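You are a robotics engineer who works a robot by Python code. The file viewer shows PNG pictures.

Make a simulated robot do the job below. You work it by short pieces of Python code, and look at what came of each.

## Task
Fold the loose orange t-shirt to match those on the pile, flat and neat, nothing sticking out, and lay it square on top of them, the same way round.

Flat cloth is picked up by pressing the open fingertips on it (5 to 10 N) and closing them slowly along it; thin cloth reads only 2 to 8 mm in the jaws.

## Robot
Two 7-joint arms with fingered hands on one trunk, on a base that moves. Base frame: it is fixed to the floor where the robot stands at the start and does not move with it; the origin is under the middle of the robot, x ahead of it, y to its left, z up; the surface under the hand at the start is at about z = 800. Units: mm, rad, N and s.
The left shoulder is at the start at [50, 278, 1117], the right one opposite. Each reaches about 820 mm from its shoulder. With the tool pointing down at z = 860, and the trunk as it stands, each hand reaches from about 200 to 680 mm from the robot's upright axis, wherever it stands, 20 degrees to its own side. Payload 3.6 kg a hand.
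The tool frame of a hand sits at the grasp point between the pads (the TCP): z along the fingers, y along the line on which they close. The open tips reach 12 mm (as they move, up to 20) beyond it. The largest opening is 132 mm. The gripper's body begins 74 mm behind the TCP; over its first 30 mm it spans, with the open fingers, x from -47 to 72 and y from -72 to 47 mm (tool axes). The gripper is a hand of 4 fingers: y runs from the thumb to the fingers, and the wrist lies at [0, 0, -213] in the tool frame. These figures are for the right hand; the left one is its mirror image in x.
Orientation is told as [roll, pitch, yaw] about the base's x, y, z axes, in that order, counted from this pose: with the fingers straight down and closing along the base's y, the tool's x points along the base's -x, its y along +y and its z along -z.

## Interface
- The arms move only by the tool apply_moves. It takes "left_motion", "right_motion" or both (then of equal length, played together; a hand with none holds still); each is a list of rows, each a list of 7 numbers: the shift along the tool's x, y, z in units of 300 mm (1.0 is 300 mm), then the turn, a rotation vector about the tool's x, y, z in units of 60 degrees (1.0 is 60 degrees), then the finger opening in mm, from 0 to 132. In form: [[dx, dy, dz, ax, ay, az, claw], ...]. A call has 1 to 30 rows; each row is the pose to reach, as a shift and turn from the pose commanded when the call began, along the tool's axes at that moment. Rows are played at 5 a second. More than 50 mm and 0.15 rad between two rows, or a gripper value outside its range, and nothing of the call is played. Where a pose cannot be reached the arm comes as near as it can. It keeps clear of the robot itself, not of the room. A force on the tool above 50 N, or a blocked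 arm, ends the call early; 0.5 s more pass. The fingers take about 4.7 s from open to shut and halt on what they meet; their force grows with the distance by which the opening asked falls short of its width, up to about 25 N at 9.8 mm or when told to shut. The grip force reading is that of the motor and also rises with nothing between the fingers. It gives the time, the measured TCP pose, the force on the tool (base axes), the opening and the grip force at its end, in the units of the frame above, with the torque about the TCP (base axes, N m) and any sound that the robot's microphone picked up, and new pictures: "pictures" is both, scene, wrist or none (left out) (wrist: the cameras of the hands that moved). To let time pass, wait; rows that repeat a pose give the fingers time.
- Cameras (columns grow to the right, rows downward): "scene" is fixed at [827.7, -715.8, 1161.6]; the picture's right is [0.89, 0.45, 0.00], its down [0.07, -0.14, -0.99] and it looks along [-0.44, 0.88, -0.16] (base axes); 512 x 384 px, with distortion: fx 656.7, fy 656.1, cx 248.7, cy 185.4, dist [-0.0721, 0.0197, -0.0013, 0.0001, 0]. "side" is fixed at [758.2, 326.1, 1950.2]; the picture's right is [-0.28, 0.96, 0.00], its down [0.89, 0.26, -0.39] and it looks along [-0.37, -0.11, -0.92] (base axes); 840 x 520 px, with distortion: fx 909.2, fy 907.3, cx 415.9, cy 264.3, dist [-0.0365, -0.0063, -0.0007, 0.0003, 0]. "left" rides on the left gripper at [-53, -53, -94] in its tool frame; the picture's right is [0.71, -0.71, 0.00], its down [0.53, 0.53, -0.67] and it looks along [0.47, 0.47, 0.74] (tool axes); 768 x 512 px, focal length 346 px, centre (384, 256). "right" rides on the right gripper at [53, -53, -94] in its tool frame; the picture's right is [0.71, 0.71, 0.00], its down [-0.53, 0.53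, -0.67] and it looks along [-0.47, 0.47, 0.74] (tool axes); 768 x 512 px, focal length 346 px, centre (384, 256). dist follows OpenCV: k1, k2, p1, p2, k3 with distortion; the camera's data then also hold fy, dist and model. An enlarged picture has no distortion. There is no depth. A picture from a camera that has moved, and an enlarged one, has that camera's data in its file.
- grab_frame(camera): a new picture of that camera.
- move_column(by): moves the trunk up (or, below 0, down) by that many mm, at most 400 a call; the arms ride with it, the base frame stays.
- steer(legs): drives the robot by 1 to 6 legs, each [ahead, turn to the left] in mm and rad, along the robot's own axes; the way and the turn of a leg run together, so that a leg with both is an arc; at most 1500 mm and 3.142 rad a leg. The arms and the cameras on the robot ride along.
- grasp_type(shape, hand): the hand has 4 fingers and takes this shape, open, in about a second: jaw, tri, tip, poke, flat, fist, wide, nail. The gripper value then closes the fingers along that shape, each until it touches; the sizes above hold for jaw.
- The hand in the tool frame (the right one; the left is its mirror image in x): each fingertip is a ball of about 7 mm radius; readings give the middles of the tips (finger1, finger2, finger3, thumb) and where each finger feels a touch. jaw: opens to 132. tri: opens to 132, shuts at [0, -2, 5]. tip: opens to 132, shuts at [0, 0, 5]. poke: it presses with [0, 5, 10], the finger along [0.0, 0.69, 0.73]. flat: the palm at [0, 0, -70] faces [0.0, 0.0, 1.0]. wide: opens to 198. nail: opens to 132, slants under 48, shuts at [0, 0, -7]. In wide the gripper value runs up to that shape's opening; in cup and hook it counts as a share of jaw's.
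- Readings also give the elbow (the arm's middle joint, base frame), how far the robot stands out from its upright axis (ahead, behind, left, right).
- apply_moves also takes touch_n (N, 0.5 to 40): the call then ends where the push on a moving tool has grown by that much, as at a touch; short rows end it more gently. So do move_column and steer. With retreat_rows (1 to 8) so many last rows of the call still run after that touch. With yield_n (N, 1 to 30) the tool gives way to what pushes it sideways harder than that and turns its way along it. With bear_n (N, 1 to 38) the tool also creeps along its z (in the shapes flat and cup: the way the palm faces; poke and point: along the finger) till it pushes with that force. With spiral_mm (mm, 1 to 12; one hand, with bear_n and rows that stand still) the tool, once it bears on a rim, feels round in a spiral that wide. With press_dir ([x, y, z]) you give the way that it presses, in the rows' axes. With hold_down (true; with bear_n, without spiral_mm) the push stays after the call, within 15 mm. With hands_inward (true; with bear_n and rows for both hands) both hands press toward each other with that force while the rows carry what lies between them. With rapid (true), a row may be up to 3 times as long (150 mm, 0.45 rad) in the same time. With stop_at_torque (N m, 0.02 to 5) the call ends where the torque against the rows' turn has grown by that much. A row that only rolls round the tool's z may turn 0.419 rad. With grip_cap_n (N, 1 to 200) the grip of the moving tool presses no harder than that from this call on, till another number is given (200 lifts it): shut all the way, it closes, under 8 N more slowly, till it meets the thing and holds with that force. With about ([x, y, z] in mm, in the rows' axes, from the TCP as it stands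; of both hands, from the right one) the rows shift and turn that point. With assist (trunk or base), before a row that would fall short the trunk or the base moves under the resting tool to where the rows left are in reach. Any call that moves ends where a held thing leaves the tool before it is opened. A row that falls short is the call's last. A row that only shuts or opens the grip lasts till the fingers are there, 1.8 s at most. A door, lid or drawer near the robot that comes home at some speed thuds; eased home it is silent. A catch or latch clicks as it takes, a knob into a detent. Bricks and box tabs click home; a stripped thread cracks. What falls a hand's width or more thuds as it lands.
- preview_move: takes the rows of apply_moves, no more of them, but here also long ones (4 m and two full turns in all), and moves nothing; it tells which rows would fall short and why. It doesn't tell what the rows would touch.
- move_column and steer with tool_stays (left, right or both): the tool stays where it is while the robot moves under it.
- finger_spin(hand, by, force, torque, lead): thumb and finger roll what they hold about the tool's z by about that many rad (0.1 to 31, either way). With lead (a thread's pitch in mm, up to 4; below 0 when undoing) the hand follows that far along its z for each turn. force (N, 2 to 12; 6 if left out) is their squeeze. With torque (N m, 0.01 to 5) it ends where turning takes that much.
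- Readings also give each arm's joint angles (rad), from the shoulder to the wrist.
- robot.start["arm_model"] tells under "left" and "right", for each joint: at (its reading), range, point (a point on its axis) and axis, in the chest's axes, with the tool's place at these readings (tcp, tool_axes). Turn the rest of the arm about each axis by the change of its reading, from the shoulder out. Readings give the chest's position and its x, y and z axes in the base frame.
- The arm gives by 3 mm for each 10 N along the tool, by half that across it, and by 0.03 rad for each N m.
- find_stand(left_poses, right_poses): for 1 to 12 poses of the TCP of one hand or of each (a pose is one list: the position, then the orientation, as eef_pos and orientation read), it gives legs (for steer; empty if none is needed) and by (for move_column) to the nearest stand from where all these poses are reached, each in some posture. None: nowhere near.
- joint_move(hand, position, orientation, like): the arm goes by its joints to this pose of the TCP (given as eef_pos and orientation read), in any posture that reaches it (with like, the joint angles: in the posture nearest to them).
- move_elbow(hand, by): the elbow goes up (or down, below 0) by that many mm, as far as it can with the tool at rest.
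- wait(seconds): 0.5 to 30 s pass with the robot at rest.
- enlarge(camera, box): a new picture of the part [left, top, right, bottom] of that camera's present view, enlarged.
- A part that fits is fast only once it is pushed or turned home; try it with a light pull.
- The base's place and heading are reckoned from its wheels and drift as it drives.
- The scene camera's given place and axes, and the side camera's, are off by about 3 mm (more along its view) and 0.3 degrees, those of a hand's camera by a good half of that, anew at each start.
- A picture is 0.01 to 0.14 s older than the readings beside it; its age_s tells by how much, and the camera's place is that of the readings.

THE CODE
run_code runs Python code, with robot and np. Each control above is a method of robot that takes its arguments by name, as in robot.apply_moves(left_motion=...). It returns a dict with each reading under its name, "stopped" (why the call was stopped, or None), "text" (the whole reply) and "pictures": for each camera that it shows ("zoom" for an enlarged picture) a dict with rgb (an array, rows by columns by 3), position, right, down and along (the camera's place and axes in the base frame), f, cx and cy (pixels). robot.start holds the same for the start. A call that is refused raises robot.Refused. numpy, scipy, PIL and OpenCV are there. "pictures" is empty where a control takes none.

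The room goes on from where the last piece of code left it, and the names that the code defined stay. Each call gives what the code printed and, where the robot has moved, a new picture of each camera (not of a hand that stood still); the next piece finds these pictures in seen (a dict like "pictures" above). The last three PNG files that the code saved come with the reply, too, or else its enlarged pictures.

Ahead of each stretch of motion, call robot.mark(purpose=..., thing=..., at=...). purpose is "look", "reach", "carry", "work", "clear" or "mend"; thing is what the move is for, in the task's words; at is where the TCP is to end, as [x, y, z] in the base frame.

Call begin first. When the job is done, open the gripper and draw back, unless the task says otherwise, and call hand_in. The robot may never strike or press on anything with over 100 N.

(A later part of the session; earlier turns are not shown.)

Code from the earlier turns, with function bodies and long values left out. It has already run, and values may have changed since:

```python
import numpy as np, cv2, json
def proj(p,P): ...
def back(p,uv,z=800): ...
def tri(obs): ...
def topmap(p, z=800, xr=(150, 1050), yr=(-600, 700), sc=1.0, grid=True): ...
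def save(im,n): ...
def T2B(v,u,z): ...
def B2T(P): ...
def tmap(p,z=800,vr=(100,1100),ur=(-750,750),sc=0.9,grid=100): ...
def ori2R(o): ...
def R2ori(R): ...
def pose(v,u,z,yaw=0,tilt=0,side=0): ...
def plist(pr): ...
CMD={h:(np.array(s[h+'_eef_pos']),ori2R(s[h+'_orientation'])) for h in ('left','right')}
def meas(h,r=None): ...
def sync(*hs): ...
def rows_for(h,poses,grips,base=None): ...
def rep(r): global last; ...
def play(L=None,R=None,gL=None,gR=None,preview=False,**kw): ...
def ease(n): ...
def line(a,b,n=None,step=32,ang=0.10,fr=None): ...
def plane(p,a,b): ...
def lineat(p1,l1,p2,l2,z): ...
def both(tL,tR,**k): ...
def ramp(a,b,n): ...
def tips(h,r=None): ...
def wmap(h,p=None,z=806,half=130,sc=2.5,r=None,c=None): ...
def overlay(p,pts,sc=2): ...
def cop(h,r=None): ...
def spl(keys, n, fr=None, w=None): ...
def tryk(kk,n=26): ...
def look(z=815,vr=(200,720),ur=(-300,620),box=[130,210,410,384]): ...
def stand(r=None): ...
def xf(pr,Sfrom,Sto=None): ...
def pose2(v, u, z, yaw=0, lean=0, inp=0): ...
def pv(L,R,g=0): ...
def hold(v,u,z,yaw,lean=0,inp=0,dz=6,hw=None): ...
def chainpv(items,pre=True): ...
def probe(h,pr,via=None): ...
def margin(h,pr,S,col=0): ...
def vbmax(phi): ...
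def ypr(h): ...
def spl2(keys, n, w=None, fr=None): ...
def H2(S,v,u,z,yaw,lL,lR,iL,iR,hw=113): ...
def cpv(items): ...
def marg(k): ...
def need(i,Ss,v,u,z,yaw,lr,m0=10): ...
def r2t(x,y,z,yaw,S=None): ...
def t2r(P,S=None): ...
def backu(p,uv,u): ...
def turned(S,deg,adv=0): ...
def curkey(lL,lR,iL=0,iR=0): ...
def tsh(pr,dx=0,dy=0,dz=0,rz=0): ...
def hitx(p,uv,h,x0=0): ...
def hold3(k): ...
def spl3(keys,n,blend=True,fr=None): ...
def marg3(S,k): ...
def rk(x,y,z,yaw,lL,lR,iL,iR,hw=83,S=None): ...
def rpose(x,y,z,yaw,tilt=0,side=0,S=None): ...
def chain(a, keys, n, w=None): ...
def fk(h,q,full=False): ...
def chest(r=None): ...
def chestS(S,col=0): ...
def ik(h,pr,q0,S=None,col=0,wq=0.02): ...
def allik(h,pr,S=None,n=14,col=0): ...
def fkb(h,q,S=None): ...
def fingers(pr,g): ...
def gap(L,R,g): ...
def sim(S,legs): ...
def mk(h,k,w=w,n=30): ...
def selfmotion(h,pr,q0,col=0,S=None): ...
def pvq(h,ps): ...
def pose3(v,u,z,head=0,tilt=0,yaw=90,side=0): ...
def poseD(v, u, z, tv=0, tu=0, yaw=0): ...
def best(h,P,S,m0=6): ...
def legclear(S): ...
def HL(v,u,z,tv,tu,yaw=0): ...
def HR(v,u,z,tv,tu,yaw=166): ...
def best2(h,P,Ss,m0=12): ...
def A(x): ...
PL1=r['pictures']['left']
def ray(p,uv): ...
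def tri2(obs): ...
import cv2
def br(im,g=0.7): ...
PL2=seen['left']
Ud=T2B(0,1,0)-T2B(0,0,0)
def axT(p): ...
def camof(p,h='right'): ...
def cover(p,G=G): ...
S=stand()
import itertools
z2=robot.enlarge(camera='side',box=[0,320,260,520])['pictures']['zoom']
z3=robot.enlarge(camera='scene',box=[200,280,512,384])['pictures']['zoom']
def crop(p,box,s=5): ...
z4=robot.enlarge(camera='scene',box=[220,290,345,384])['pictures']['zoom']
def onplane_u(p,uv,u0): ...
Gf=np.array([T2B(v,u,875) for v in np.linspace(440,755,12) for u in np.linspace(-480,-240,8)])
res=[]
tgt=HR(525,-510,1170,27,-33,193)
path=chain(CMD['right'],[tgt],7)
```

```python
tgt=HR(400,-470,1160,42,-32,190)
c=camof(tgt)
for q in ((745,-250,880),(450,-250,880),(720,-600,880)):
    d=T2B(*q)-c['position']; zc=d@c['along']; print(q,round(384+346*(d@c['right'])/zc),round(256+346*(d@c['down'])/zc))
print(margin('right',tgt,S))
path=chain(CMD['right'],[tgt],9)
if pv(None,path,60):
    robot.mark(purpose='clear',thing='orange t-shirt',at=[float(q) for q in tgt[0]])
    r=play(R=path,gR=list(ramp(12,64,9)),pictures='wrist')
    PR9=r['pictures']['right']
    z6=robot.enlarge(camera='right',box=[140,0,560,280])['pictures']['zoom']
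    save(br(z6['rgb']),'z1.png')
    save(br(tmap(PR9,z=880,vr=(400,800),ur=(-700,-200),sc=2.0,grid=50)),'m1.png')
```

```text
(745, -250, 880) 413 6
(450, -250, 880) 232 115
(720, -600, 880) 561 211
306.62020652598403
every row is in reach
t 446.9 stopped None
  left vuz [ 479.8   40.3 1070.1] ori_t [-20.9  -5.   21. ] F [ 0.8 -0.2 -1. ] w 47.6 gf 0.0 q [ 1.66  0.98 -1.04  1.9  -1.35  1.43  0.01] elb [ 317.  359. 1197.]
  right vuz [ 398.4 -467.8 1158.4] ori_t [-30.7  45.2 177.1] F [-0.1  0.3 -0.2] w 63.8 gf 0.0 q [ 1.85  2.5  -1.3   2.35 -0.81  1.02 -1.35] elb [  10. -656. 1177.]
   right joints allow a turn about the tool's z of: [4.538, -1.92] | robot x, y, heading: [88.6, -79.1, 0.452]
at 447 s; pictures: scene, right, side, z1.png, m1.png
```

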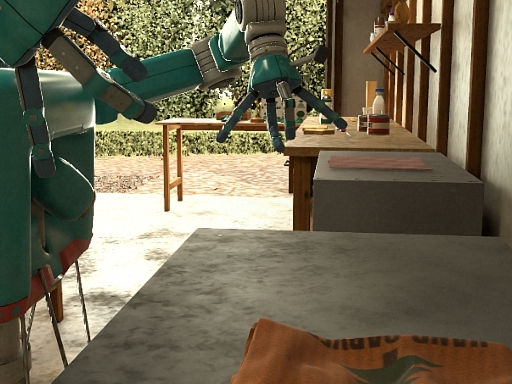

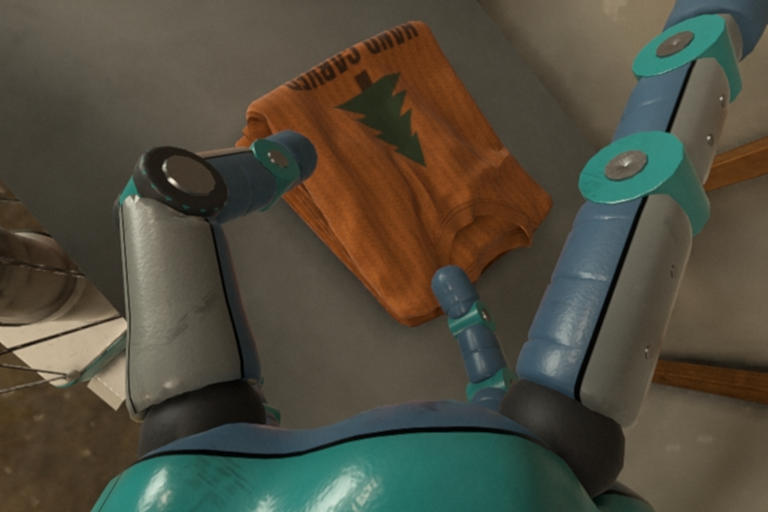

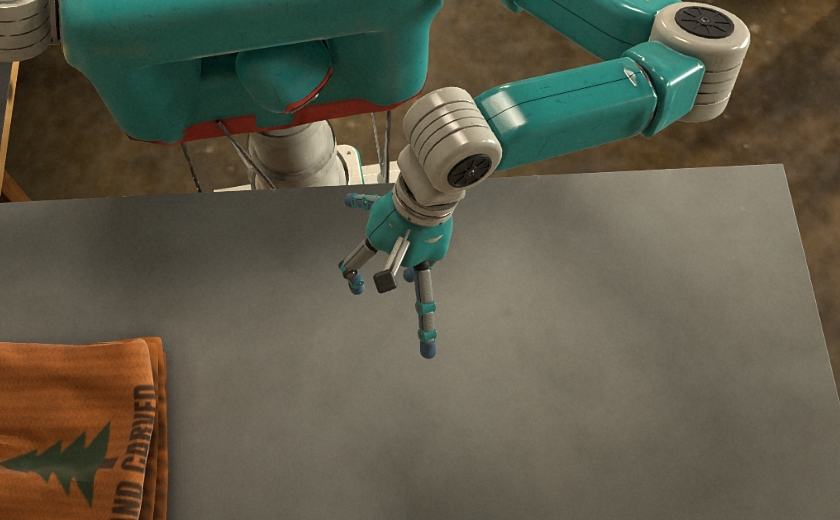

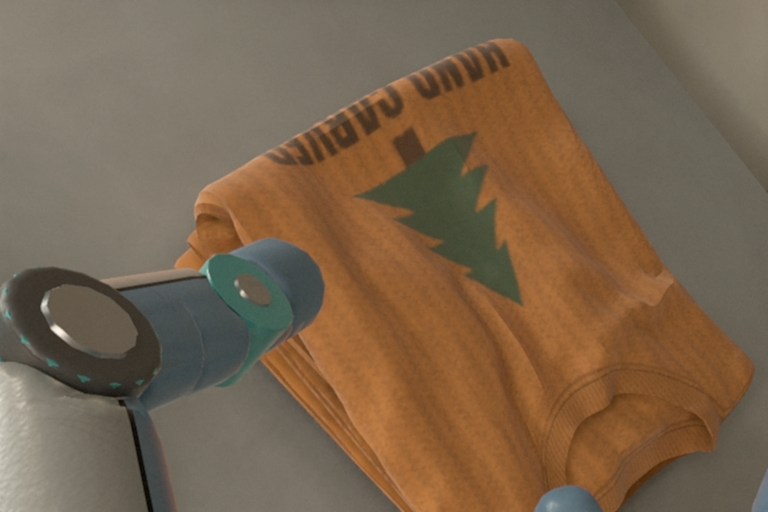

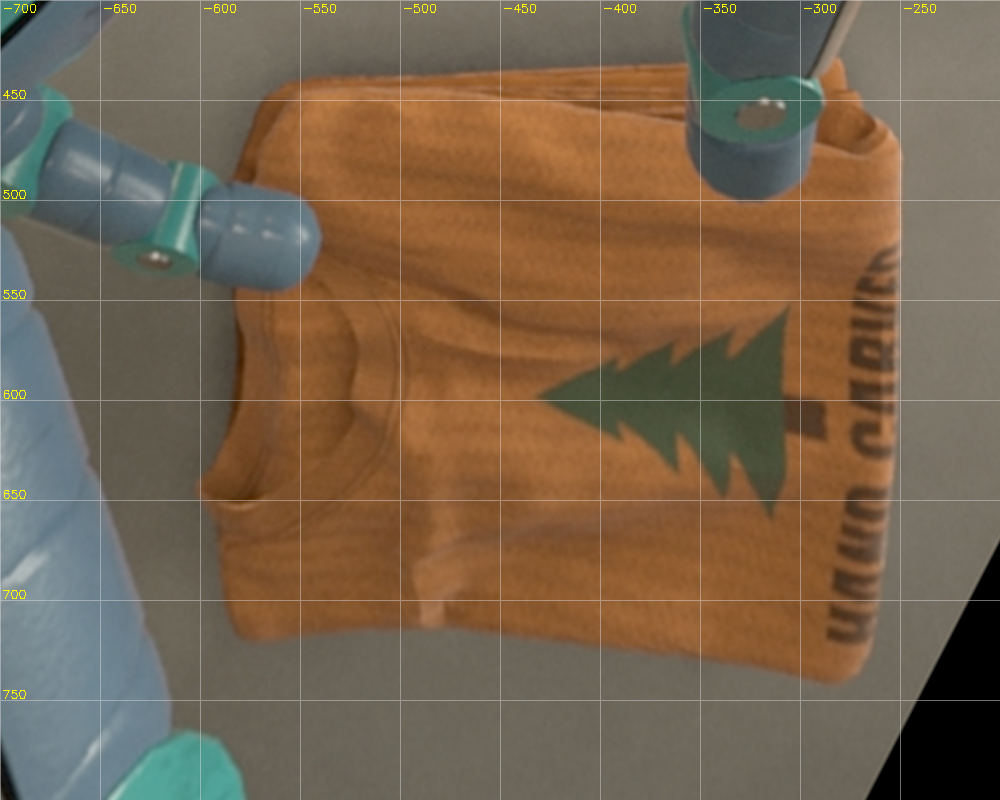

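Request:
hand_in()

```text
Handed in.
```

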